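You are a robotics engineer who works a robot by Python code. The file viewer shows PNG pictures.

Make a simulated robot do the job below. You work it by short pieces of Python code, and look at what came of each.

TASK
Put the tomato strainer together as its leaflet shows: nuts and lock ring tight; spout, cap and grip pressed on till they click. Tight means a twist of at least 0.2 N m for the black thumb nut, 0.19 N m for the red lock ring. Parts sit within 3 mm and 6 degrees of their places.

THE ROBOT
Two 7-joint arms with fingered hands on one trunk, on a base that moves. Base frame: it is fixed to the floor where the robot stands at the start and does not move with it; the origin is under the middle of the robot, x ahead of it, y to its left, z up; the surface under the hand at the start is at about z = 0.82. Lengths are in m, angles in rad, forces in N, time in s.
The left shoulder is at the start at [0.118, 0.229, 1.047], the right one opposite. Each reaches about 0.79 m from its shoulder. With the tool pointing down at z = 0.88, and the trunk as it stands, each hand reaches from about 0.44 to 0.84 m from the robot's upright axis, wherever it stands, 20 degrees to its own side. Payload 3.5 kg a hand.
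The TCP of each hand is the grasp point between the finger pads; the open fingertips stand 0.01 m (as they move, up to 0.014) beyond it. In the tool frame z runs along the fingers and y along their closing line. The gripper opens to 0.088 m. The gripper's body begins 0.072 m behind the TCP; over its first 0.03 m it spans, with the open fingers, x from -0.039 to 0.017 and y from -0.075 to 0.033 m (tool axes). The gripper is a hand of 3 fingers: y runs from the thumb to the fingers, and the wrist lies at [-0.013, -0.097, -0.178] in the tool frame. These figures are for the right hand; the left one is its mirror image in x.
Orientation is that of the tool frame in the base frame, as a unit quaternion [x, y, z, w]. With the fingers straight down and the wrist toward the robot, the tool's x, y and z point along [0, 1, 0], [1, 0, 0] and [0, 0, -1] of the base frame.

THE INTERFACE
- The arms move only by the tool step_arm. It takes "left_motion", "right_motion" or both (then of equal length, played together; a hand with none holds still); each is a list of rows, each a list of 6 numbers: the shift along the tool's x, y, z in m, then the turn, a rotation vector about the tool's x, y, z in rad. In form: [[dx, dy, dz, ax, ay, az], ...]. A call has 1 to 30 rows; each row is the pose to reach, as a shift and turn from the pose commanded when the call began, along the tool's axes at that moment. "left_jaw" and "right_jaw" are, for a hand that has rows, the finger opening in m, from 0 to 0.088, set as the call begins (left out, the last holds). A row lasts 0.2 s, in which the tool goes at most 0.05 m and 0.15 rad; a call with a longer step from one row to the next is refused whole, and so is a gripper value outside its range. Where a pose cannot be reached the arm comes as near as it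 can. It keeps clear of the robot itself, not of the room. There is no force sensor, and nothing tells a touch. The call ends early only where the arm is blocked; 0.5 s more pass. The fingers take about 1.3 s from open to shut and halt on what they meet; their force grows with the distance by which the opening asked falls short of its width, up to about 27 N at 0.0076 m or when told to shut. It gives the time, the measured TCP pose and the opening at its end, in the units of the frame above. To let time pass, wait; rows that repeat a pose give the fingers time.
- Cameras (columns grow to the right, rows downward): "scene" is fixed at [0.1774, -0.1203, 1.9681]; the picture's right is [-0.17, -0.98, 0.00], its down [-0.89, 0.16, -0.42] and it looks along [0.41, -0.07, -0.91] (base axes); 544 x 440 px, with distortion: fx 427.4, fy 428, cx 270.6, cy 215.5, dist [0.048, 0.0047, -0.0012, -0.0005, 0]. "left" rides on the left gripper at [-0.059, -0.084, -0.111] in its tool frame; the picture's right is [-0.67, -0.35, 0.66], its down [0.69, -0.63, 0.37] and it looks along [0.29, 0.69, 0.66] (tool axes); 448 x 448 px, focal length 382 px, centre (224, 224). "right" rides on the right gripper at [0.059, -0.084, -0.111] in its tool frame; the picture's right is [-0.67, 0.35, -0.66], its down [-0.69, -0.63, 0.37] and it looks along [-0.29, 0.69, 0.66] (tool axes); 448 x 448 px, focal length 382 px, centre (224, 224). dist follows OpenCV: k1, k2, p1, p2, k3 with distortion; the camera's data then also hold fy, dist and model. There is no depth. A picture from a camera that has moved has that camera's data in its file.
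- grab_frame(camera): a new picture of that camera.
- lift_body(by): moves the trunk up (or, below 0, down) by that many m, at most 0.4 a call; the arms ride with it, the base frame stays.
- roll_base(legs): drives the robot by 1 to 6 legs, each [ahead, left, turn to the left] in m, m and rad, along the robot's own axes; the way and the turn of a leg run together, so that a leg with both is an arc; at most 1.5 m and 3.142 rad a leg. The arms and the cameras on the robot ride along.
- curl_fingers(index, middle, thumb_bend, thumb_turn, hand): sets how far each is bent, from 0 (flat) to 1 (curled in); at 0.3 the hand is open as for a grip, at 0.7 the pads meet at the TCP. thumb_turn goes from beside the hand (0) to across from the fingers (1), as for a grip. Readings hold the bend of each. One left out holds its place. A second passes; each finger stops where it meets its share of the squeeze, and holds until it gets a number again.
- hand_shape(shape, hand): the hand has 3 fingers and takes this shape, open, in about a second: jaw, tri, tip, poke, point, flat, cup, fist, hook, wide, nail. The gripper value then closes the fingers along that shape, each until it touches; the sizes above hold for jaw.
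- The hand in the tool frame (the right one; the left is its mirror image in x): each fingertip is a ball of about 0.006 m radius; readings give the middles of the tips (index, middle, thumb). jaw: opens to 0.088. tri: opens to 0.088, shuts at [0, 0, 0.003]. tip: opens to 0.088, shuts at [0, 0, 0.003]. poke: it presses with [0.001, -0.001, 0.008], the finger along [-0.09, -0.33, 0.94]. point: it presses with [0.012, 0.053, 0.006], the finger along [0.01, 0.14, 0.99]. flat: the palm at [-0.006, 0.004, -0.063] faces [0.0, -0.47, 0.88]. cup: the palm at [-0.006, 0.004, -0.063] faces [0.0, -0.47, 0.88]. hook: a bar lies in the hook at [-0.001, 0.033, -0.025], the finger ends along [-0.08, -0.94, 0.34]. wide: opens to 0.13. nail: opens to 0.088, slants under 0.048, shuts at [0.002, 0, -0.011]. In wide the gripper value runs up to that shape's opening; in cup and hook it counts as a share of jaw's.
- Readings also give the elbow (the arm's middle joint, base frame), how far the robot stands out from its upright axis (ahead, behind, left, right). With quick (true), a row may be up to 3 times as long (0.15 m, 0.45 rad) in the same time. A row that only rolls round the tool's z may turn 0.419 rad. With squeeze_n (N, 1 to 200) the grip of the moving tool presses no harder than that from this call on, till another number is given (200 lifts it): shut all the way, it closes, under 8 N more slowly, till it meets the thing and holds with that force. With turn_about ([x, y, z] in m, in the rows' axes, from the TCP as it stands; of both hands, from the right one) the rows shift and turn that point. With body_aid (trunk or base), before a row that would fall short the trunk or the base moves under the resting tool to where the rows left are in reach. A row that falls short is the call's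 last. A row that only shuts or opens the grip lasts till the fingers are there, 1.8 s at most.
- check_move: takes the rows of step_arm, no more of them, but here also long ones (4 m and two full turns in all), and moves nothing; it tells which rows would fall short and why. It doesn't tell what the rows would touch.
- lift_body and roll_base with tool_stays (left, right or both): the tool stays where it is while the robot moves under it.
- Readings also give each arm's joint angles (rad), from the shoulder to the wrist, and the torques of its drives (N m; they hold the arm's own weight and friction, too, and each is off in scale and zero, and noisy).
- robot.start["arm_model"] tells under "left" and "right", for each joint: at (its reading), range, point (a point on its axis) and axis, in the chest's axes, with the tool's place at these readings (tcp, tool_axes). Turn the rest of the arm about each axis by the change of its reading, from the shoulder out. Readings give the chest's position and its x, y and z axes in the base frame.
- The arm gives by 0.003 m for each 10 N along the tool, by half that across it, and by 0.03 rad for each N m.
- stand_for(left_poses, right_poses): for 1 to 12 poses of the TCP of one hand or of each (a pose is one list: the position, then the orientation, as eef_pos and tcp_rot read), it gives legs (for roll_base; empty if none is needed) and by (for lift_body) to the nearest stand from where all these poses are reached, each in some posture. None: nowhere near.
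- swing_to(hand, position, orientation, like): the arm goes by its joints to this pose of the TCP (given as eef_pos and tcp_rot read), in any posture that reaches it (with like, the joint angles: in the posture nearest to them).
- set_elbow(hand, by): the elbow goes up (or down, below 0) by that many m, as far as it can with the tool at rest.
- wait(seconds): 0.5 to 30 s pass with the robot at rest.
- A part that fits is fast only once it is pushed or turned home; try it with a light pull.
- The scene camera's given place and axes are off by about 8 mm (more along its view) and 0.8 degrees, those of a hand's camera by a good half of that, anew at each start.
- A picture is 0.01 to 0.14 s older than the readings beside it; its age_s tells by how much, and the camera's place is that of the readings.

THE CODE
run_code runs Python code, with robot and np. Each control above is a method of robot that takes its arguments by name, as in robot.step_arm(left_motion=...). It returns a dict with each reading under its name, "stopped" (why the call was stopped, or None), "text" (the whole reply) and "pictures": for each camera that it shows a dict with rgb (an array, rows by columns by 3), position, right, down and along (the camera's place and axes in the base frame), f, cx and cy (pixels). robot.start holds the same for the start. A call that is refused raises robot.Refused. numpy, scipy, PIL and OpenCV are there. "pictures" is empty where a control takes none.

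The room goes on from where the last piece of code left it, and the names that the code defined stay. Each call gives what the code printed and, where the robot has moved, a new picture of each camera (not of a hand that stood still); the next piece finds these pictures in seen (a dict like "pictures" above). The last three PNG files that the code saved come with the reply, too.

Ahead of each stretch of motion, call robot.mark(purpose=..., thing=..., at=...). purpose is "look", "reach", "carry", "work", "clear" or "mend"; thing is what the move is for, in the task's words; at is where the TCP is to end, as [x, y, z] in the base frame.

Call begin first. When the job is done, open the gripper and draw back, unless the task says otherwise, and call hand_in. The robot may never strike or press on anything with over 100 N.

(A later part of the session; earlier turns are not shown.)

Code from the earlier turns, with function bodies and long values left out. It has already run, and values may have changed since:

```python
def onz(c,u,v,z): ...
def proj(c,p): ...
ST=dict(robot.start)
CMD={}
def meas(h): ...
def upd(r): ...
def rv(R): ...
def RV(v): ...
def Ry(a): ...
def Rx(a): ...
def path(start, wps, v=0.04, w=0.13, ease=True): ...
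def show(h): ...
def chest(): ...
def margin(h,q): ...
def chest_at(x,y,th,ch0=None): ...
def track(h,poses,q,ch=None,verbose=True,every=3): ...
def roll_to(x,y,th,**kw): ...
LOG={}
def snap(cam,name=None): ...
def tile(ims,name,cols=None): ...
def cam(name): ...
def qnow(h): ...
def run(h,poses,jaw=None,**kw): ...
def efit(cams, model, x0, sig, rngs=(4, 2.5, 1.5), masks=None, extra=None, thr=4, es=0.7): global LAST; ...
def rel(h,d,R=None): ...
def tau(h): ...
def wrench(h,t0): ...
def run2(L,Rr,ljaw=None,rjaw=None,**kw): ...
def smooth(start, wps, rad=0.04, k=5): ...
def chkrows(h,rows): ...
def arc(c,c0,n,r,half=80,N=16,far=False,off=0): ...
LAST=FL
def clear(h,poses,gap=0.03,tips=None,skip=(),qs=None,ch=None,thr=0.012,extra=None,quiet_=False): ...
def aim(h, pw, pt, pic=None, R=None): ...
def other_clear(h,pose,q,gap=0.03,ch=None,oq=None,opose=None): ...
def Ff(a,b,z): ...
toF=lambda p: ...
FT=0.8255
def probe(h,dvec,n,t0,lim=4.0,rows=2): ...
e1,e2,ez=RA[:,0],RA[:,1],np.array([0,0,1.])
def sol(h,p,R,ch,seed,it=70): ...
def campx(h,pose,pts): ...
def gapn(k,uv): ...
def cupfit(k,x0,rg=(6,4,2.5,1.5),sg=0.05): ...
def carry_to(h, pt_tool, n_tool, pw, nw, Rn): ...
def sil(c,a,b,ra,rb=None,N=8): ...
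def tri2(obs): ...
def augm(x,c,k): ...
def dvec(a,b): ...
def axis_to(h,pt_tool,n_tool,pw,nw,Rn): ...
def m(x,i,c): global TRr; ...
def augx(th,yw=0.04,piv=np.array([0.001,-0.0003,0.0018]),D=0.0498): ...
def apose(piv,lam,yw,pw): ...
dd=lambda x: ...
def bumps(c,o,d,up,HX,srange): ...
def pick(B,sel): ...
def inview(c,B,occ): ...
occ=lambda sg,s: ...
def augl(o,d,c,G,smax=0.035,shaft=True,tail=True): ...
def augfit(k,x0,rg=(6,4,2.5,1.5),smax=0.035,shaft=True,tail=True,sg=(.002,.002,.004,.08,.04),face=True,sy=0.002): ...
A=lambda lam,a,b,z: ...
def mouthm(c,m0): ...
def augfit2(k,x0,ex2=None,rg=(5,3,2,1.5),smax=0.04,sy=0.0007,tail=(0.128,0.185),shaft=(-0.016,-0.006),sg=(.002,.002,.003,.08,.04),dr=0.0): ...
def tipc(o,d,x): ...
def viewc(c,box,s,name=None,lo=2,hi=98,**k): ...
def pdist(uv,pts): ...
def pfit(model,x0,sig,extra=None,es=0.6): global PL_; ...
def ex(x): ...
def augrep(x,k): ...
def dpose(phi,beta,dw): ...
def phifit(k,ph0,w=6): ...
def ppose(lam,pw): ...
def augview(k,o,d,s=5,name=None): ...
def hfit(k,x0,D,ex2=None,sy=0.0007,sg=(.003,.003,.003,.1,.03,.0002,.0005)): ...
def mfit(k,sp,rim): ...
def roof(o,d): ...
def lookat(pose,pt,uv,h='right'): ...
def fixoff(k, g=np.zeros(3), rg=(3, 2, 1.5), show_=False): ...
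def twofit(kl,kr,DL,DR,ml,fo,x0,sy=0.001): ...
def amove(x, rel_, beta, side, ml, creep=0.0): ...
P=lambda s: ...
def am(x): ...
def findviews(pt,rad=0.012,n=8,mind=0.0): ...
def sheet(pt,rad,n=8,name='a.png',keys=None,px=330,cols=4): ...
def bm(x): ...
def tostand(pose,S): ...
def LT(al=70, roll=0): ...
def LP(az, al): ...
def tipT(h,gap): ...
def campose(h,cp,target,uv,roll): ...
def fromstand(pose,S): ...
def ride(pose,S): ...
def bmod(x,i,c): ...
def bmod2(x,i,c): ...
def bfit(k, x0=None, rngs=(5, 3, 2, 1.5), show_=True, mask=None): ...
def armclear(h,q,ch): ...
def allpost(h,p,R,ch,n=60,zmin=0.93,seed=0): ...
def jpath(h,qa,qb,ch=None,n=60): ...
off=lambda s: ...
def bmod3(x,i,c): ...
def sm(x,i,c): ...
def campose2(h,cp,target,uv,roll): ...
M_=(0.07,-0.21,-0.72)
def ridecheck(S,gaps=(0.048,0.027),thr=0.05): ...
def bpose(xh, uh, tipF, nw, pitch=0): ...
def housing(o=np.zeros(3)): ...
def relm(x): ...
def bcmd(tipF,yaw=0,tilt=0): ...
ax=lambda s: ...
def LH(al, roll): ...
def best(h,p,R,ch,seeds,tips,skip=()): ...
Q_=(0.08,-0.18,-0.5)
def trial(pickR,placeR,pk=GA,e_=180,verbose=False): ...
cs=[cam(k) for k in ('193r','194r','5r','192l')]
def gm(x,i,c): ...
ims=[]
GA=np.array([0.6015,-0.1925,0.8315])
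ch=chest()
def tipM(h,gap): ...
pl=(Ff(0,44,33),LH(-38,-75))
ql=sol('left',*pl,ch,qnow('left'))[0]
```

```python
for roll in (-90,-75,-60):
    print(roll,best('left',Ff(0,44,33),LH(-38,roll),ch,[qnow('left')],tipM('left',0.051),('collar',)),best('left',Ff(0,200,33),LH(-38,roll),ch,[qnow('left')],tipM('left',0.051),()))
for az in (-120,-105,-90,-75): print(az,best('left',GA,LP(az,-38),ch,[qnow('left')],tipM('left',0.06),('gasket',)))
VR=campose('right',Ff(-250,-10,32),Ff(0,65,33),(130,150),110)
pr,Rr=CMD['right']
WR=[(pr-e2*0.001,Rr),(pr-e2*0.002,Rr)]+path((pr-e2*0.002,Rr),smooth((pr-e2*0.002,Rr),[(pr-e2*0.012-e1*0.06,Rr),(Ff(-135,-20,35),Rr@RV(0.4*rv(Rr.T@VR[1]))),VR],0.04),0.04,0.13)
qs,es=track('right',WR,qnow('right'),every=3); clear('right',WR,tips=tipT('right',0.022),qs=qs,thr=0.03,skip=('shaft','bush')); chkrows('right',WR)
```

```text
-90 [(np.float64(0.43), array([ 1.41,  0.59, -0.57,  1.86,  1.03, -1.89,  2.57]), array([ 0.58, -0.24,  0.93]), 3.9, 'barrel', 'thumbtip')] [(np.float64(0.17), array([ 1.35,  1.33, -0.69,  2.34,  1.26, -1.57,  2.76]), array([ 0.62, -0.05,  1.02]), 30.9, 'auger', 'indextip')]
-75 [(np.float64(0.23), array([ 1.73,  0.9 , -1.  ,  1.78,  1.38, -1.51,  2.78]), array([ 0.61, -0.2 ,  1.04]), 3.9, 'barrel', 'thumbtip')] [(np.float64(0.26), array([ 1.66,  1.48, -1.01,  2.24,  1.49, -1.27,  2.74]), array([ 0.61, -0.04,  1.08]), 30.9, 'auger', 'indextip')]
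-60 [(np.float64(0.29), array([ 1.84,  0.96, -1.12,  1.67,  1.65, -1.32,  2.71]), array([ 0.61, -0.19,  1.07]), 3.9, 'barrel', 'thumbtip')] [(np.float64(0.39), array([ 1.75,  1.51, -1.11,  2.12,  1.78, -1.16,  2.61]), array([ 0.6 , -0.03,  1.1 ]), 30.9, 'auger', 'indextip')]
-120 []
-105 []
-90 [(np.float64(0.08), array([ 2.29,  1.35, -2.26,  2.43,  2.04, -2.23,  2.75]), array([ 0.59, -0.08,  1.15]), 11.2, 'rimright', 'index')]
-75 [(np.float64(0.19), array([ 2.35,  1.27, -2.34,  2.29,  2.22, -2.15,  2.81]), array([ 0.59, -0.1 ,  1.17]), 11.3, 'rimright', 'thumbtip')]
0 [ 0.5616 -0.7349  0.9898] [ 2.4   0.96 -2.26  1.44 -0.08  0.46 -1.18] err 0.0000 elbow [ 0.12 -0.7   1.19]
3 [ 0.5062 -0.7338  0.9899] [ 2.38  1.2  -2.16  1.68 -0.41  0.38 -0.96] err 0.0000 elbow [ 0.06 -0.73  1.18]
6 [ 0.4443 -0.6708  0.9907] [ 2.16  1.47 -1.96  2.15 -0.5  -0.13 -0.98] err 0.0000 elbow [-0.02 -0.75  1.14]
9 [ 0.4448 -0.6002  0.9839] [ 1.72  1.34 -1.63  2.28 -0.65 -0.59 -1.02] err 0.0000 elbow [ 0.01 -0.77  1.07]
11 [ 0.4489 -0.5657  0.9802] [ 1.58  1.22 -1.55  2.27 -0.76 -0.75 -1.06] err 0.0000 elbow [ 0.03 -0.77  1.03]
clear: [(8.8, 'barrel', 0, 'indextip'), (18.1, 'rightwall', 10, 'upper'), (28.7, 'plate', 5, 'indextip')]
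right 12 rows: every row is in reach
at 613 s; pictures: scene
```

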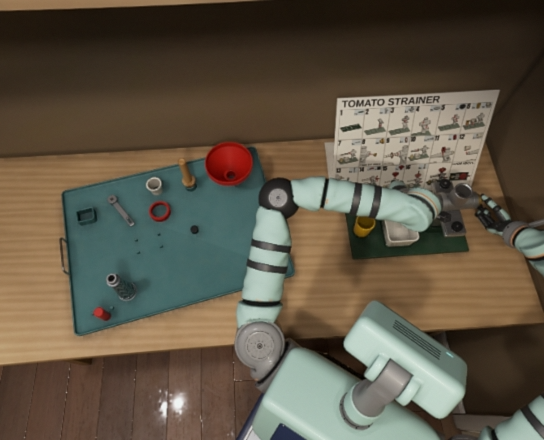

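```python
sd=[np.array([2.3,1.2,-1.9,2.0,2.2,-2.1,2.3]),np.array([1.6,1.6,-0.8,1.5,2.4,-2.0,0.6])]
def brief(o): return 'none' if not o else 'mg %.2f %s elb %s %s %s %s'%o[0]
for Q in [M_,Q_]:
    ch=chest_at(*Q); print(Q)
    for az in (-105,-90): print(' gasket',az,brief(best('left',GA,LP(az,-38),ch,sd,tipM('left',0.06),('gasket',))))
    for az in (-180,-150,-120,-90,-60): print(' screen',az,brief(best('left',np.array([0.541,0.2125,0.885]),LP(az,-62),ch,sd,None,('screen',))))
    for az in (-180,-150,-120,-90): print(' ring',az,brief(best('left',np.array([0.7596,0.105,0.837]),LP(az,-45),ch,sd,tipM('left',0.07),('ring',))))
    for az in (-180,-150,-120): print(' spout',az,brief(best('left',np.array([0.837,0.109,0.855]),LP(az,-30),ch,sd,tipM('left',0.055),('spout','ring'))))
    for roll in (-90,-70): print(' place38',roll,brief(best('left',Ff(0,44,33),LH(-38,roll),ch,sd,tipM('left',0.051),('collar','barrel'))))
    for roll in (-90,-70): print(' place62',roll,brief(best('left',Ff(0,100,33),LH(-62,roll),ch,sd,None,('collar','barrel','auger'))))
```

```text
(0.07, -0.21, -0.72)
 gasket -105 none
 gasket -90 mg 0.08 [ 2.3   1.33 -2.26  2.43  2.05 -2.22  2.75] elb [ 0.6  -0.08  1.16] 11.2 rimright index
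 screen -180 none
 screen -150 mg 0.11 [ 0.45  2.4  -2.43  2.15 -0.89 -1.99  2.89] elb [0.45 0.08 1.21] 32.0 grip thumb
 screen -120 none
 screen -90 none
 screen -60 none
 ring -180 mg 0.16 [ 1.48  2.41 -2.12  1.57  0.14  0.89 -0.07] elb [0.41 0.15 1.14] 15.9 post10 cam
 ring -150 mg 0.09 [ 1.21  2.47 -1.91  1.94  1.44  0.31 -0.65] elb [0.4  0.13 1.17] 14.7 post01 thumb
 ring -120 mg 0.13 [ 1.31  2.43 -1.81  2.11  0.46 -0.7   1.2 ] elb [0.41 0.14 1.16] 13.0 post01 thumbtip
 ring -90 mg 0.33 [ 1.02  2.24 -1.42  2.05  1.1  -1.3   1.51] elb [0.47 0.11 1.16] -1.7 spout middletip
 spout -180 mg 0.15 [ 2.82  2.38 -2.36  0.91  2.58 -1.56 -1.55] elb [0.48 0.13 1.01] 21.4 pushcollar middletip
 spout -150 mg 0.20 [ 2.05  2.37 -2.12  1.41  2.44 -0.71 -1.22] elb [0.44 0.16 1.08] 32.3 pushcollar index
 spout -120 mg 0.29 [ 1.13  2.27 -1.57  1.66  1.51 -0.32  0.21] elb [0.46 0.12 1.16] 23.1 rimfar middletip
 place38 -90 mg 0.45 [ 1.39  0.55 -0.54  1.86  1.01 -1.91  2.55] elb [ 0.57 -0.25  0.92] 11.1 auger thumbtip
 place38 -70 mg 0.23 [ 1.81  0.93 -1.1   1.75  1.47 -1.4   2.78] elb [ 0.61 -0.2   1.06] 11.1 auger thumbtip
 place62 -90 mg 0.34 [ 2.16  0.99 -1.47  1.84  1.66 -1.63  2.66] elb [ 0.59 -0.19  1.15] 65.5 neck indextip
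 place62 -70 mg 0.57 [ 2.16  1.02 -1.46  1.65  1.99 -1.49  2.43] elb [ 0.59 -0.18  1.15] 64.0 neck indextip
(0.08, -0.18, -0.5)
 gasket -105 mg 0.21 [ 2.27  0.95 -2.07  2.3   1.9  -2.08  2.51] elb [ 0.58 -0.06  1.16] 5.3 rimright indextip
 gasket -90 mg 0.36 [ 2.35  0.84 -2.16  2.15  2.1  -2.01  2.58] elb [ 0.57 -0.09  1.18] 11.2 rimright index
 screen -180 mg 0.06 [ 0.49  2.5  -2.01  2.07  0.55  1.77 -1.48] elb [0.38 0.17 1.23] 18.3 grip thumb
 screen -150 none
 screen -120 none
 screen -90 none
 screen -60 mg 0.03 [ 0.32  2.43 -0.72  2.48  1.78 -1.96  2.18] elb [0.43 0.15 1.22] 40.6 tray cam
 ring -180 mg 0.38 [ 1.2   2.19 -1.63  1.77  0.25  0.58  0.07] elb [0.41 0.23 1.14] 15.9 post10 cam
 ring -150 mg 0.32 [ 1.56  2.25 -1.83  2.07  0.41 -0.27  0.58] elb [0.39 0.24 1.13] 14.7 post01 thumb
 ring -120 mg 0.34 [ 1.57  2.09 -1.73  2.17  0.75 -1.08  1.08] elb [0.43 0.23 1.12] 13.0 post01 thumbtip
 ring -90 mg 0.49 [ 1.06  1.83 -1.06  2.03  1.28 -1.81  1.55] elb [0.49 0.2  1.08] -1.7 spout middletip
 spout -180 mg 0.51 [ 0.29  1.42  0.32  1.17  2.35 -1.46 -1.25] elb [0.48 0.22 0.97] -29.8 screen fore
 spout -150 mg 0.55 [ 1.68  2.01 -1.78  1.57  2.28 -0.49 -0.97] elb [0.45 0.22 1.11] 32.3 pushcollar index
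 spout -120 mg 0.59 [ 1.64  1.97 -1.66  1.73  1.29 -0.76  0.52] elb [0.46 0.21 1.11] 23.1 rimfar middletip
 place38 -90 mg 0.48 [ 1.72  0.34 -0.88  1.46  0.96 -1.54  2.52] elb [ 0.55 -0.2   0.99] 11.1 auger thumbtip
 place38 -70 mg 0.42 [ 1.95  0.47 -1.14  1.32  1.45 -1.29  2.58] elb [ 0.56 -0.19  1.07] 11.1 auger thumbtip
 place62 -90 mg 0.52 [ 2.17  0.53 -1.38  1.44  1.61 -1.57  2.49] elb [ 0.55 -0.18  1.13] 65.5 neck indextip
 place62 -70 mg 0.73 [ 2.15  0.52 -1.33  1.2   1.97 -1.54  2.28] elb [ 0.55 -0.18  1.13] 64.0 neck indextip
at 613 s; pictures: none, as the robot has not moved
```

```python
preG=(GA+np.array([0,0,0.075]),LP(-90,-38)); preG_now=tostand(preG,Q_); VR_now=tostand(VR,Q_); print(preG_now[0],VR_now[0])
WR=[(pr-e2*0.001,Rr),(pr-e2*0.002,Rr)]+path((pr-e2*0.002,Rr),smooth((pr-e2*0.002,Rr),[(pr-e2*0.012-e1*0.07,Rr),VR_now],0.04),0.04,0.13)
qs,es=track('right',WR,qnow('right'),every=3); clear('right',WR,tips=tipT('right',0.022),qs=qs,thr=0.03,skip=('shaft','bush')); chkrows('right',WR)
pl_,Rl=CMD['left']
WL=[(pl_,Rl)]*3+path((pl_,Rl),smooth((pl_,Rl),[(pl_+e2*0.035+[0,0,0.025],Rl),(np.array([0.60,-0.36,1.0]),Rl@RV(0.5*rv(Rl.T@preG_now[1]))),preG_now],0.04),0.04,0.13)
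ql_,es=track('left',WL,qnow('left'),every=3); clear('left',WL,tips=tipT('left',0.06),qs=ql_,thr=0.04); chkrows('left',WL)
n=max(len(WL),len(WR)); print(len(WL),len(WR),[float(other_clear('right',WR[min(i,len(WR)-1)],qs[min(i,len(WR)-1)],0.03,None,ql_[min(i,len(WL)-1)],WL[min(i,len(WL)-1)])[0]) for i in range(n)])
```

```text
[ 0.573  -0.3383  0.9065] [ 0.3407 -0.6678  0.9802]
0 [ 0.5616 -0.7349  0.9898] [ 2.4   0.96 -2.26  1.44 -0.08  0.46 -1.18] err 0.0000 elbow [ 0.12 -0.7   1.19]
3 [ 0.5053 -0.7364  0.9896] [ 2.39  1.19 -2.17  1.67 -0.42  0.39 -0.95] err 0.0000 elbow [ 0.06 -0.73  1.18]
6 [ 0.4302 -0.7098  0.9859] [ 2.24  1.51 -2.08  2.13 -0.51 -0.15 -0.96] err 0.0000 elbow [-0.04 -0.74  1.14]
9 [ 0.3699 -0.6815  0.982 ] [ 1.66  1.67 -1.69  2.37 -0.83 -0.59 -0.86] err 0.0000 elbow [-0.09 -0.75  1.09]
11 [ 0.3407 -0.6678  0.9802] [ 1.46  1.68 -1.62  2.42 -1.   -0.84 -0.79] err 0.0000 elbow [-0.1  -0.75  1.07]
clear: [(8.8, 'barrel', 0, 'indextip')]
right 12 rows: every row is in reach
0 [ 0.5911 -0.5116  0.9923] [ 2.25  0.93 -1.52  1.71  2.11 -2.1   2.52] err 0.0000 elbow [ 0.57 -0.21  1.17]
3 [ 0.5929 -0.4952  1.0041] [ 2.37  0.99 -1.64  1.75  2.14 -2.    2.47] err 0.0000 elbow [ 0.56 -0.19  1.19]
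6 [ 0.5983 -0.3878  1.0026] [ 2.52  1.18 -1.82  2.01  2.3  -2.14  2.41] err 0.0000 elbow [ 0.56 -0.13  1.22]
9 [ 0.5774 -0.3418  0.9215] [ 2.52  1.01 -2.07  2.16  2.29 -2.15  2.49] err 0.0000 elbow [ 0.55 -0.18  1.22]
10 [ 0.573  -0.3383  0.9065] [ 2.51  0.95 -2.11  2.17  2.28 -2.12  2.49] err 0.0000 elbow [ 0.55 -0.19  1.22]
clear: [(19.1, 'auger', 0, 'thumbtip')]
left 11 rows: every row is in reach
11 12 [0.146, 0.147, 0.153, 0.187, 0.216, 0.229, 0.243, 0.245, 0.236, 0.226, 0.223, 0.222]
at 613 s; pictures: scene
```

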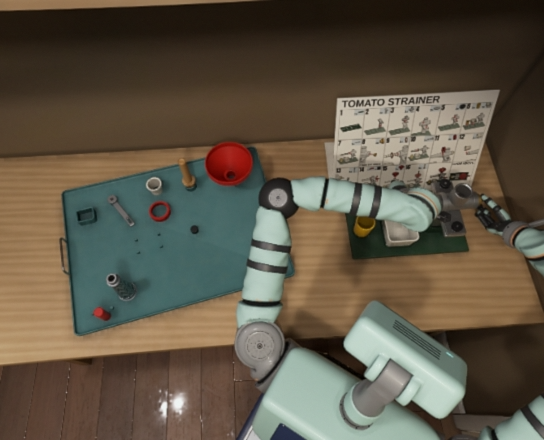

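```python
robot.mark(purpose='clear',thing='brass bushing',at=[float(a) for a in VR_now[0]])
run2(WL,WR,ljaw=0.06,rjaw=0.024); print(ST['right_elbow'],ST['left_elbow'])
snap('right','206r'); snap('scene','206s')
ridecheck(Q_,(0.06,0.024))
print(ride(meas('right'),Q_)[0]-VR[0])
```

```text
left t 617.4 pos [ 0.5723 -0.3371  0.906 ] err [-0.7375  1.2404 -0.5   ] rot err [ 0.1435  0.0869 -0.07  ] gap 0.0611 
   q [2.391, 1.007, -1.965, 2.168, 2.349, -2.32, 2.599] tau [11.58, 2.16, 4.33, -2.06, -0.24, -0.33, 0.02]
right t 617.4 pos [ 0.3399 -0.6686  0.98  ] err [-0.8187 -0.7587 -0.154 ] rot err [0.0421 0.4098 0.0092] gap 0.0242 
   q [1.201, 1.663, -1.297, 2.417, -0.96, -0.744, -0.878] tau [5.37, 7.68, 4.19, 1.22, -0.4, -0.56, 0.01]
[-0.1084, -0.7474, 1.0513] [0.5657, -0.1875, 1.191]
left (np.float64(44.7), 'handleR', 0, 'indextip', np.float64(0.86))
right (np.float64(41.3), 'rightwall', 0, 'upper', np.float64(0.86))
[-0.0006 -0.0009 -0.0002]
at 617 s; pictures: scene, right, left
```

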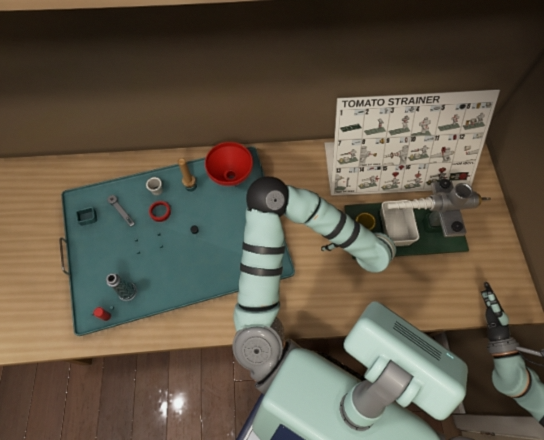

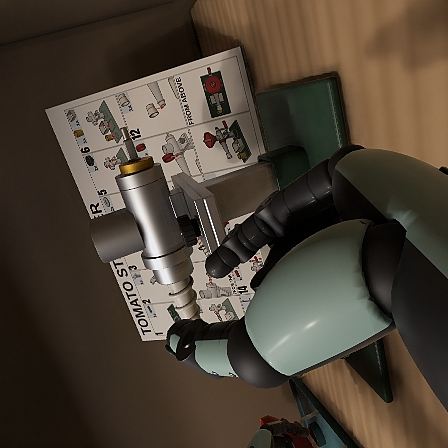

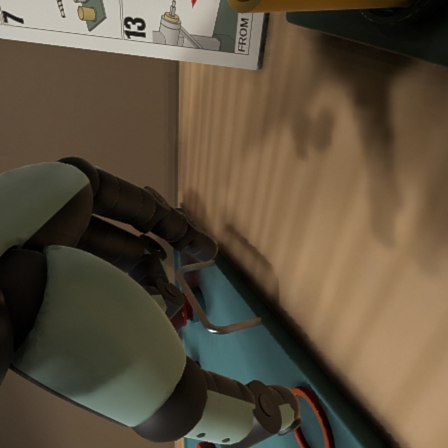

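```python
robot.mark(purpose='reach',thing='orange gasket',at=[float(a) for a in GA])
roll_to(*Q_)
upd(robot.curl_fingers(middle=0.25,hand='left')); print(ST['left_fingertips'],ST['left_bend'],ST['left_finger_gap'],ST['left_shape'])
show('left'); show('right')
snap('left','207l'); snap('right','207r'); print(campx('left',meas('left'),[GA]))
```

```text
base [0.0784, -0.1844, -0.492] stands [0.533, 0.258, 0.418, 0.592] t 619.0
[[0.0005, 0.0359, 0.0037], [0.0085, 0.0035, -0.0239], [0.0001, -0.0372, 0.0029]] [0.42, 0.81, 0.41, 1.0] 0.0577 fingers
left t 620.9 pos [ 0.6008 -0.189   0.9054] err [-0.1  0.3 -0.4] rot err [0. 0. 0.] gap 0.0577 
   q [2.391, 1.011, -1.965, 2.171, 2.347, -2.318, 2.601] tau [11.26, 2.2, 4.44, -1.94, -0.23, -0.36, 0.02]
right t 620.9 pos [ 0.4504 -0.5645  0.981 ] err [0.1 1.3 1.1] rot err [ 0.0728 -0.073  -0.0093] gap 0.0242 
   q [1.201, 1.663, -1.297, 2.419, -0.956, -0.744, -0.881] tau [5.22, 8.17, 3.89, 0.93, -0.33, -0.63, -0.06]
[[386. 267. 166.]]
at 621 s; pictures: scene, right, left
```

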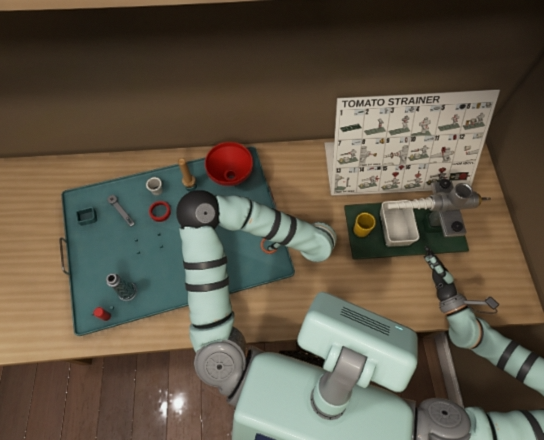

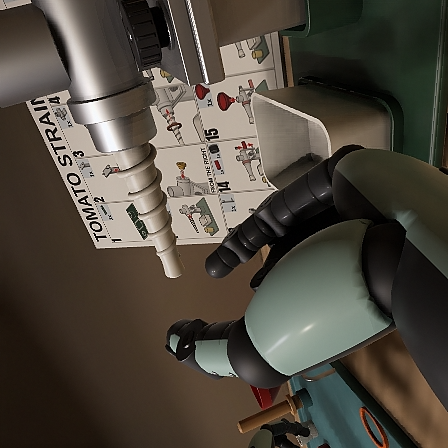

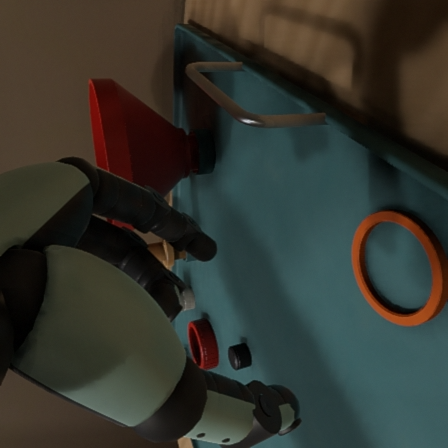

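```python
h='left'; c=cam('207l'); GR,GI,GT=0.0255,0.0205,0.004
def gmod(x,i,c):
    o=np.array(x[:3]); T=o+ez*GT
    return [arc(c,T,ez,GR,75,24,far=True),arc(c,o,ez,GR,75,24),arc(c,T,ez,GI,60,16),arc(c,o,ez,GI,60,16,far=True)]
g=onz(c,399,268,FT+0.002); print(g)
xg_=efit([c],gmod,np.r_[g[:2],FT],[.003,.003,.001],rngs=(4,3,2,1.5))
viewc(c,(335,200,448,340),6,'a.png',lines=LAST[0][1],pts=LAST[0][2])
pre=aim(h,xg_+ez*0.022,np.array([0.0003,-0.0005,0.003]))
run(h,path(CMD[h],[pre],0.025),squeeze_n=200); show(h); print(ST['left_fingertips'],ST['left_bend'],ST['left_finger_gap'],ST['left_shape'])
snap('left','208l')
```

```text
[ 0.5984 -0.1942  0.8275]
fit [ 0.6011 -0.1921  0.825 ] 
 sd [0.0002 0.0002 0.0003] n 76 rms 0.60
left t 622.2 pos [ 0.6019 -0.1957  0.8493] err [ 0.17   -1.1723 -0.2996] rot err [0.0764 0.0767 0.0265] gap 0.0577 
   q [2.248, 0.934, -1.979, 2.149, 2.218, -2.264, 2.663] tau [11.85, 2.13, 4.37, -1.11, -0.23, -0.31, 0.02]
[[0.0005, 0.0359, 0.0037], [0.0092, 0.038, -0.0038], [0.0001, -0.0372, 0.0029]] [0.42, 0.42, 0.42, 0.99] 0.0577 fingers
at 622 s; pictures: scene, left, a.png
```

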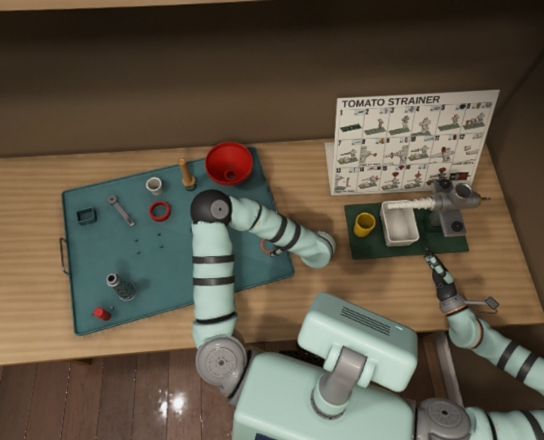

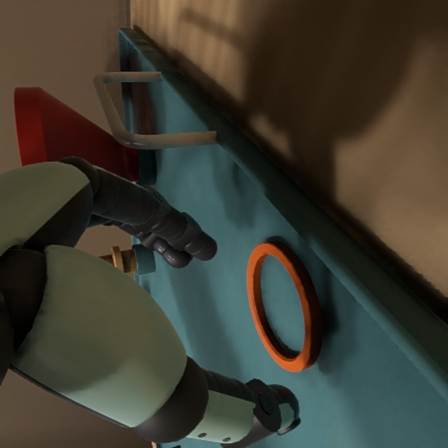

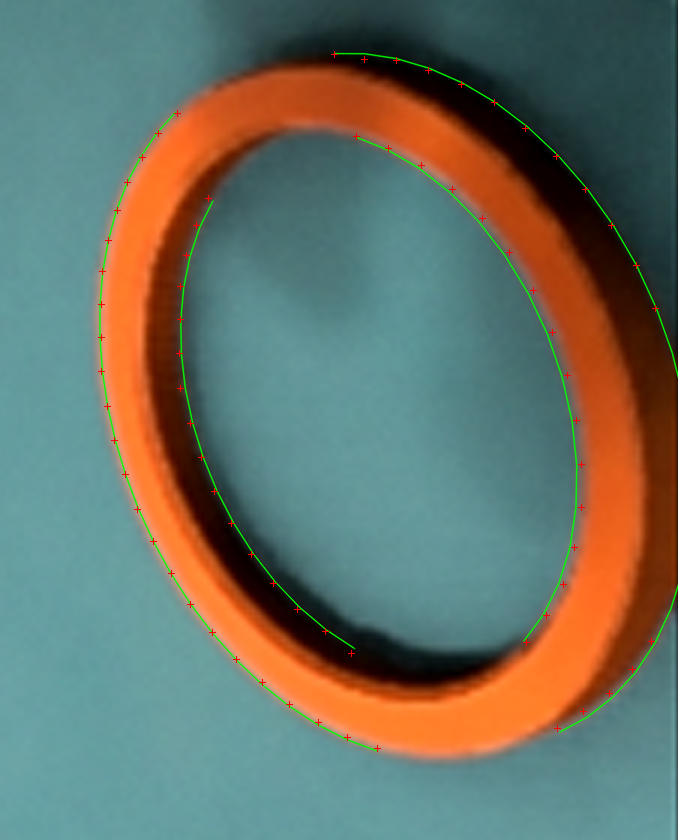

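```python
c=cam('208l')
xg_=efit([c],gmod,xg_,[.002,.002,.001],rngs=(4,3,2,1.5))
viewc(c,(230,225,345,385),5.5,'a.png',lines=LAST[0][1],pts=LAST[0][2])
T_=np.array(ST['left_fingertips']); pt=(T_[0]+T_[2])/2; print(pt)
g=aim(h,xg_+ez*0.0085,pt)
run(h,path(CMD[h],[g],0.008)); t0=tau(h)
probe(h,-ez*0.0018,3,t0,lim=1.5,rows=1)
snap('left','209l'); c=cam('209l'); print(ST['left_fingertips'])
xg2=efit([c],gmod,xg_,[.002,.002,.002],rngs=(4,3,2,1.5))
pm,Rm=meas(h); print('tips over gasket floor',((np.array(ST['left_fingertips'])@Rm.T+pm-xg2)*1000).round(1))
viewc(c,(170,215,320,410),4.5,'b.png',lines=LAST[0][1],pts=LAST[0][2],gamma=0.7);
```

```text
fit [ 0.6009 -0.1936  0.8256] 
 sd [0.0002 0.0003 0.0002] n 83 rms 0.59
[ 0.0003 -0.0006  0.0033]
0 [ -22.7  473.8 -121.8] cmd [ -22.9  474.1 -122. ] [-0.23  0.13  0.22 -0.13  0.01 -0.2 ]
1 [ -22.9  473.  -122.2] cmd [ -22.9  474.1 -123.8] [-1.11 -2.76  3.64  0.32 -0.13  0.03]
[[0.0005, 0.0359, 0.0037], [0.0094, 0.0574, 0.002], [0.0014, -0.0372, 0.003]]
fit [ 0.601  -0.1934  0.8265] 
 sd [0.0002 0.0003 0.0002] n 83 rms 0.50
tips over gasket floor [[ 36.1   0.3   5.7]
 [ 57.6   6.3  12.6]
 [-37.    0.5   6.8]]
at 624 s; pictures: scene, left, a.png, b.png
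```

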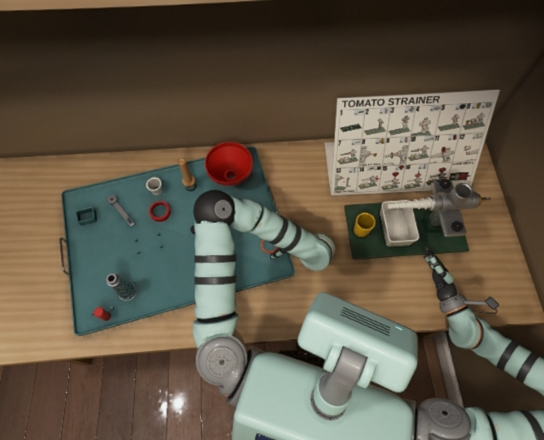

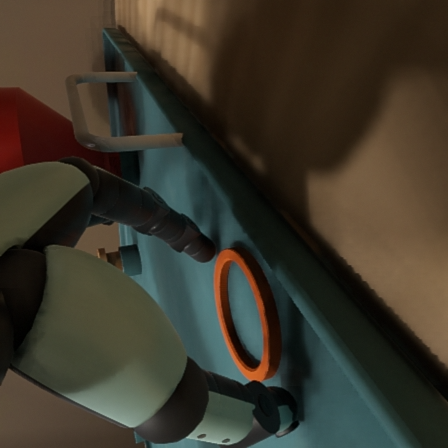

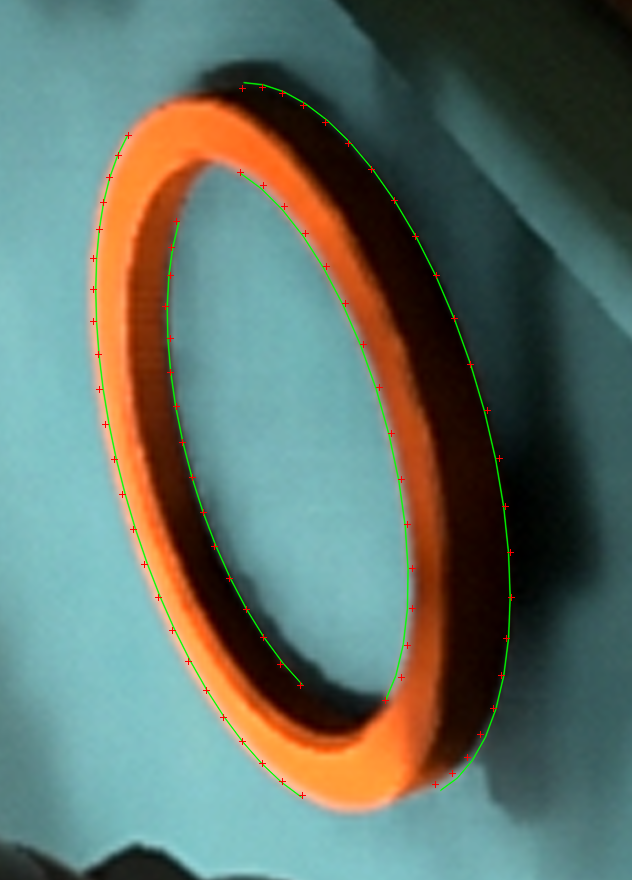

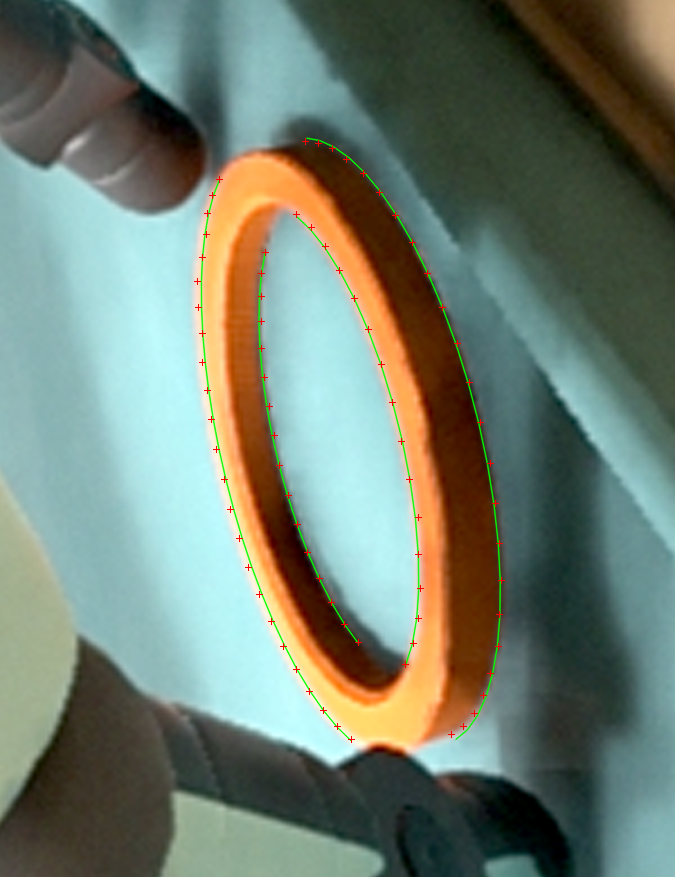

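```python
run(h,[rel(h,np.array([0.0004,0,-0.0004]))],squeeze_n=5)
upd(robot.curl_fingers(index=0.7,thumb_bend=0.7,hand='left')); print(ST['left_fingertips'],ST['left_bend'],ST['left_finger_gap'],ST['t'])
snap('left','210l')
tile([viewc(cam(k),(170,215,320,440),4,None,gamma=0.7) for k in ('209l','210l')],'b.png'); print(wrench(h,t0).round(1))
```

```text
[[-0.0003, 0.0344, 0.0036], [0.0094, 0.0574, 0.002], [0.001, -0.0328, 0.0028]] [0.44, 0.25, 0.43, 1.0] 0.0523 625.6
[ 0.2 -0.9  4.9  0.1 -0.1 -0.1]
at 626 s; pictures: scene, left, b.png
```

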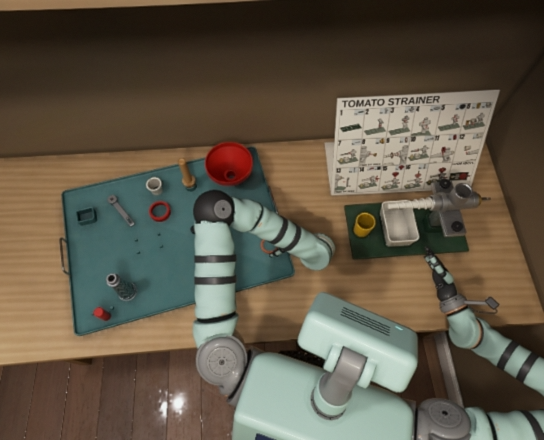

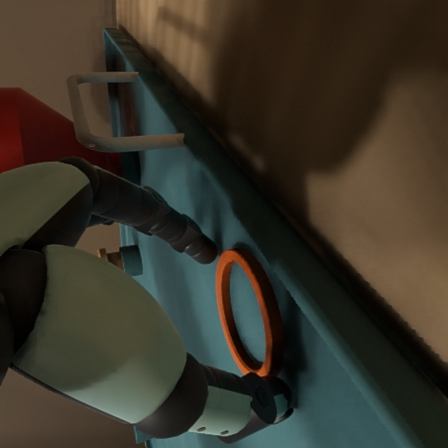

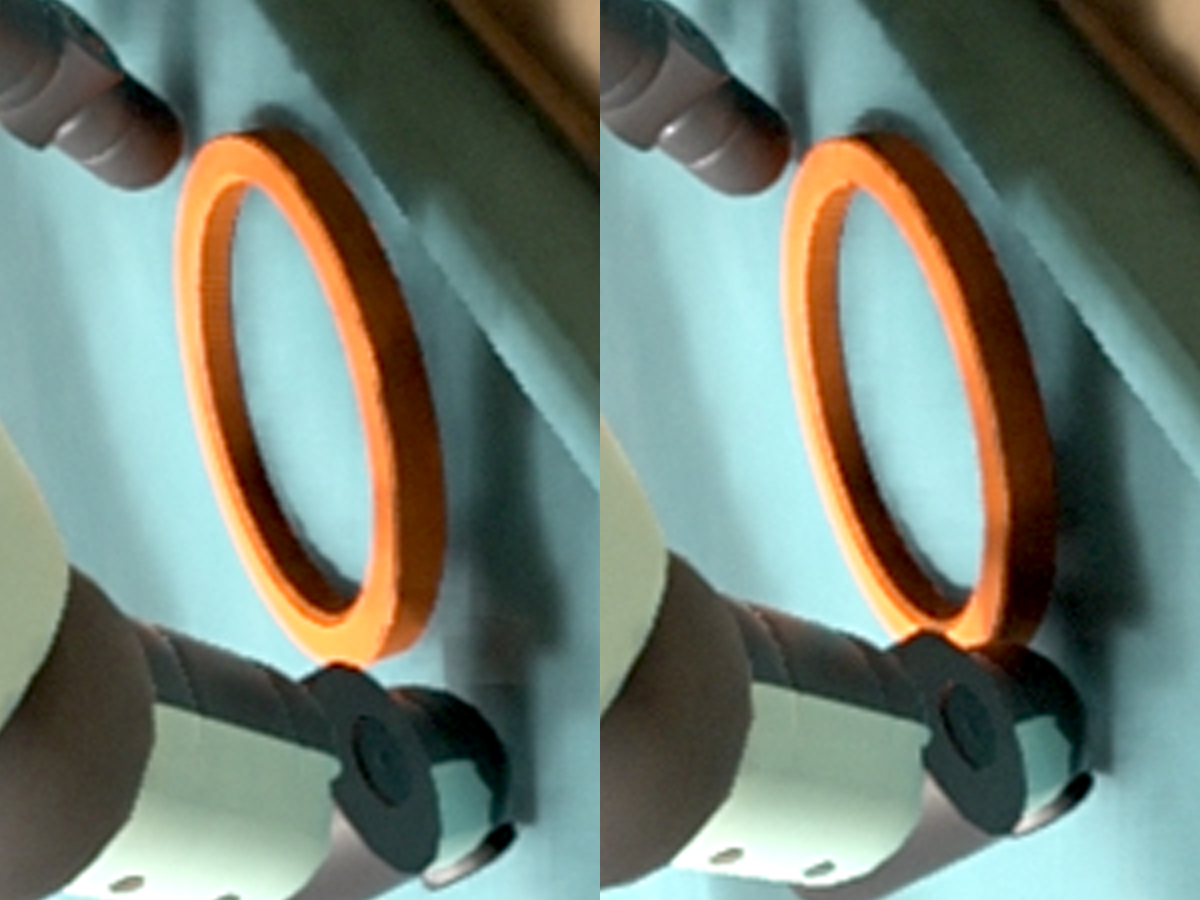

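```python
upd(robot.wait(seconds=1.0)); print(ST['left_fingertips'],ST['left_bend'],ST['left_finger_gap'],ST['t'])
snap('left','211l')
tile([viewc(cam(k),(170,215,320,440),4,None,gamma=0.7) for k in ('210l','211l')],'b.png'); print(wrench(h,t0).round(1))
```

```text
[[-0.0003, 0.0344, 0.0036], [0.0094, 0.0574, 0.002], [0.0011, -0.0338, 0.0038]] [0.44, 0.25, 0.43, 1.0] 0.0531 626.6
[-0.3  0.1  5.2 -0.  -0.1 -0.2]
at 627 s; pictures: scene, b.png
```

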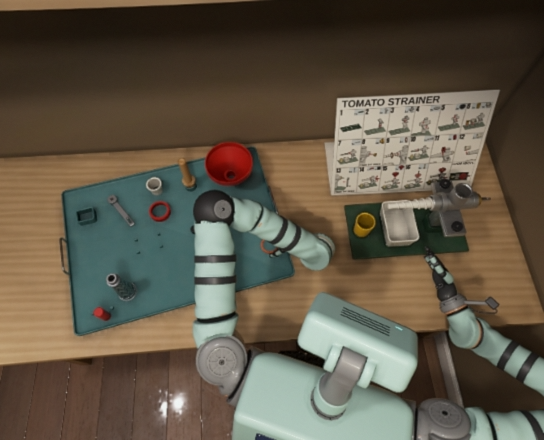

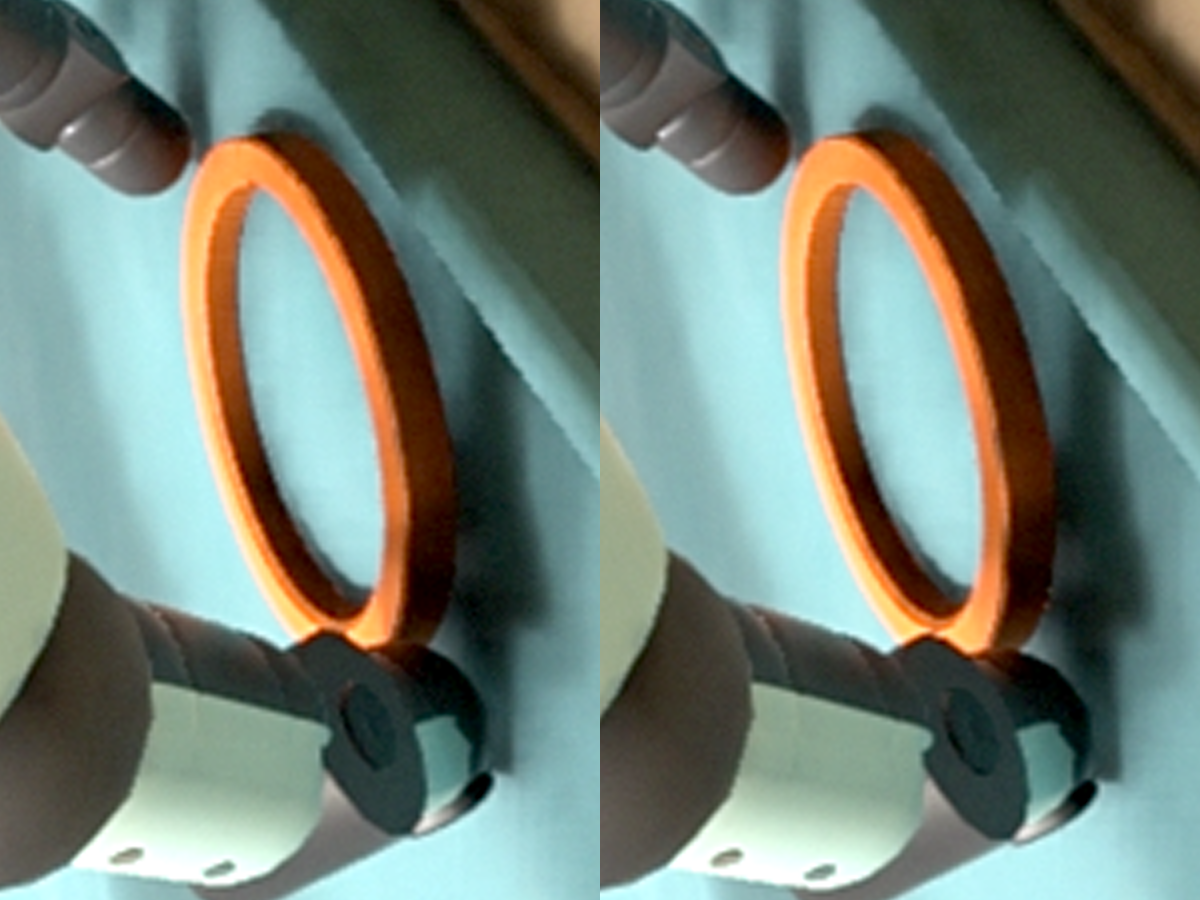

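```python
run(h,[rel(h,np.array([0,0,0.0013]))],squeeze_n=6)
upd(robot.curl_fingers(index=0.7,thumb_bend=0.7,hand='left')); print(ST['left_fingertips'],ST['left_bend'],ST['left_finger_gap'],ST['t'])
snap('left','212l'); c=cam('212l')
xg2=efit([c],gmod,xg2,[.002,.002,.002],rngs=(4,3,2,1.5))
pm,Rm=meas(h); print('tips over gasket floor',((np.array(ST['left_fingertips'])@Rm.T+pm-xg2)*1000).round(1))
tile([viewc(cam(k),(170,215,320,440),4,None,gamma=0.7) for k in ('211l','212l')],'b.png'); print(wrench(h,t0).round(1))
```

```text
[[-0.0008, 0.0325, 0.003], [0.0094, 0.0574, 0.002], [0.0, -0.0304, 0.003]] [0.46, 0.25, 0.45, 0.99] 0.0465 627.8
fit [ 0.6033 -0.1949  0.8262] 
 sd [0.0003 0.0004 0.0002] n 78 rms 0.50
tips over gasket floor [[ 31.3  -0.4   6.6]
 [ 56.2   7.   13.6]
 [-31.6   0.1   7. ]]
[-1.  -1.4  5.6  0.3 -0.1  0. ]
at 628 s; pictures: scene, left, b.png
```

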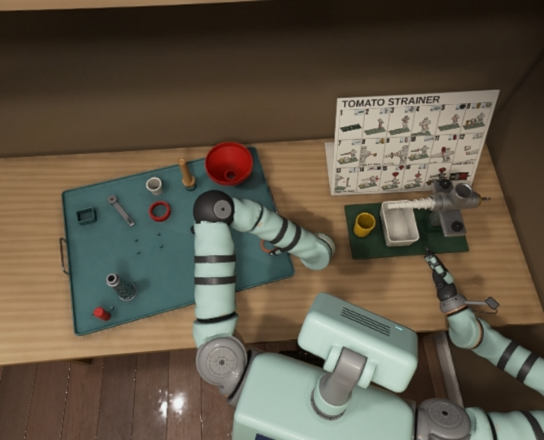

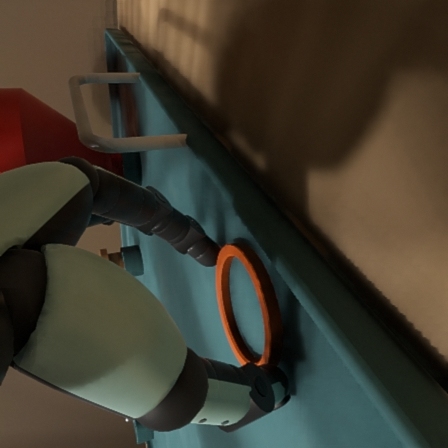

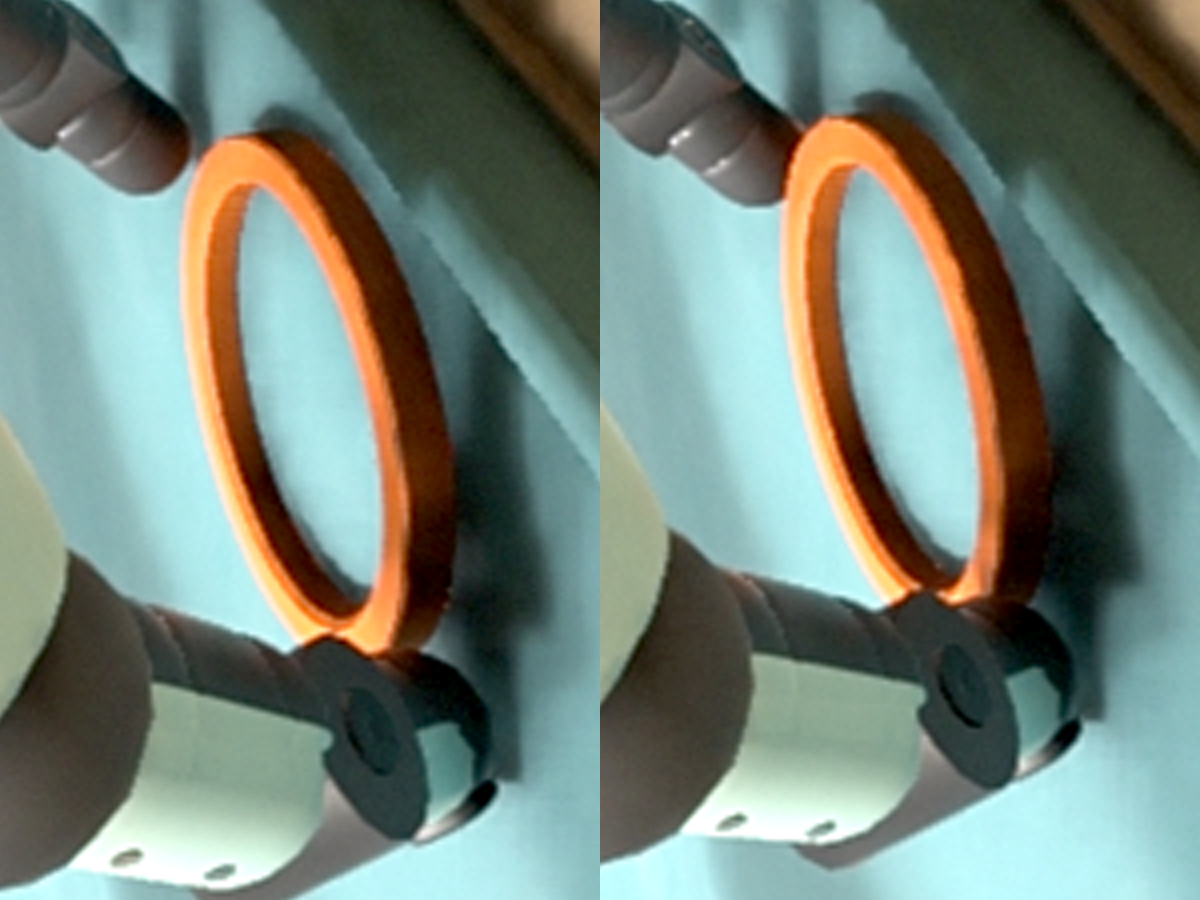

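```python
robot.mark(purpose='carry',thing='orange gasket',at=[float(a) for a in Ff(0,44,33)])
run(h,[rel(h,np.array([0,0,z])) for z in (0.004,0.012)]); print(ST['left_fingertips'],ST['t'])
snap('left','213l')
def gfit(k,x0,show_=True,rngs=(4,3,2,1.5),sig=(.002,.002,.002,.12,.06)):
    # gasket in tool: centre of its front (lower) face, angles
    c=cam(k); p,R=LOG[k]['tool']
    def ax(x): return Ry(np.degrees(x[3]))@Rx(np.degrees(x[4]))@ez
    def m(x,i,c):
        o=p+R@x[:3]; n=R@ax(x); T=o-n*GT
        return [arc(c,T,n,GR,70,24,far=True),arc(c,o,n,GR,60,24),arc(c,T,n,GI,60,16),arc(c,o,n,GI,60,16,far=True),arc(c,T,n,GR,50,12),arc(c,T,n,GI,50,12,far=True)]
    x=efit([c],m,x0,sig,rngs=rngs)
    if show_: viewc(c,(170,215,320,410),4.5,'b.png',lines=LAST[0][1],pts=LAST[0][2],gamma=0.7)
    T=np.array(LOG[k]['tips']); print('angles',np.degrees(x[3:]).round(1),'tips behind front face',(-(T[[0,2]]-x[:3])@ax(x)*1000).round(1)); return x,ax(x)
pm,Rm=LOG['212l']['tool']; xG=np.r_[Rm.T@(xg2-pm),np.radians(-38),0]
xG,uG=gfit('213l',xG)
```

```text
[[-0.0028, 0.0338, 0.0029], [0.0094, 0.0574, 0.002], [-0.0014, -0.0309, 0.0028]] 628.6
fit [-0.0039  0.0004  0.0079 -0.6899  0.0055] 
 sd [0.0006 0.0008 0.0011 0.0087 0.0082] n 26 rms 0.61
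angles [-39.5   0.3] tips behind front face [4.8 5.4]
at 629 s; pictures: scene, left, b.png
```

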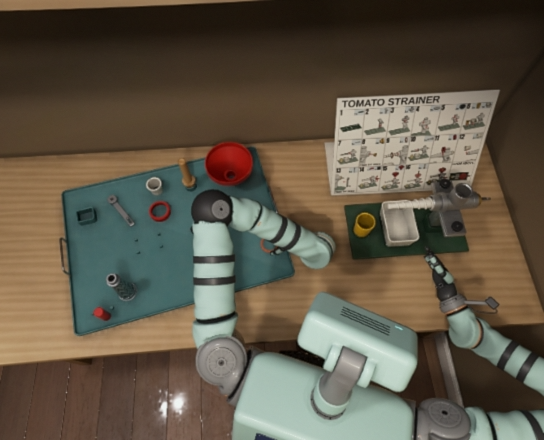

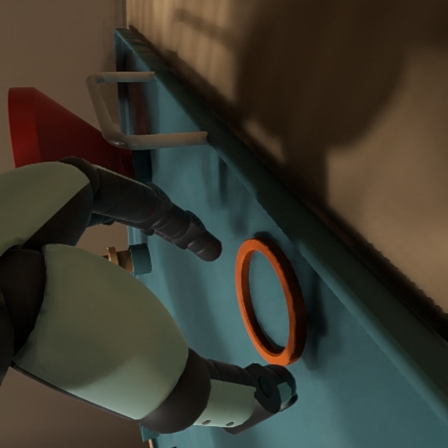

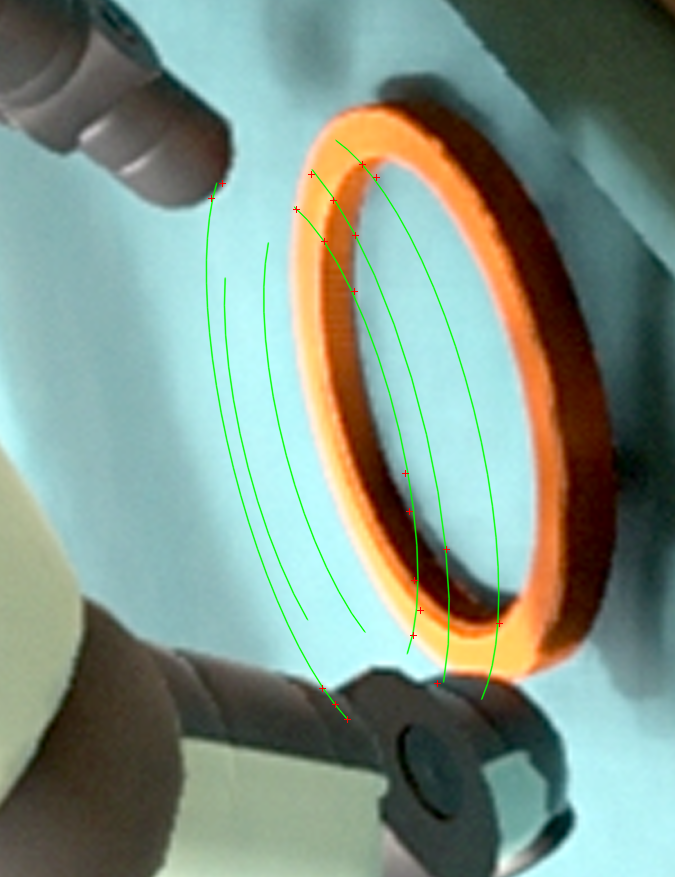

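```python
robot.mark(purpose='mend',thing='orange gasket',at=[float(a) for a in GA])
run(h,[CMD[h]],squeeze_n=8)
upd(robot.curl_fingers(index=0.44,thumb_bend=0.425,hand='left')); print(ST['left_fingertips'],ST['left_bend'],ST['left_finger_gap'],ST['t'])
snap('left','214l'); c=cam('214l')
xg2=efit([c],gmod,xg2,[.002,.002,.002],rngs=(4,3,2,1.5))
pm,Rm=meas(h); print('tips over gasket floor',((np.array(ST['left_fingertips'])@Rm.T+pm-xg2)*1000).round(1))
viewc(c,(170,215,320,440),4,'b.png',lines=LAST[0][1],pts=LAST[0][2],gamma=0.7);
```

```text
[[-0.0059, 0.0352, 0.0033], [0.0094, 0.0574, 0.002], [-0.0006, -0.0381, 0.003]] [0.44, 0.25, 0.41, 0.98] 0.0577 630.0
fit [ 0.6042 -0.1941  0.8262] 
 sd [0.0002 0.0003 0.0002] n 82 rms 0.54
tips over gasket floor [[ 33.2  -4.   13.2]
 [ 55.3   7.2  23.6]
 [-40.2  -0.3  16.7]]
at 630 s; pictures: scene, left, b.png
```

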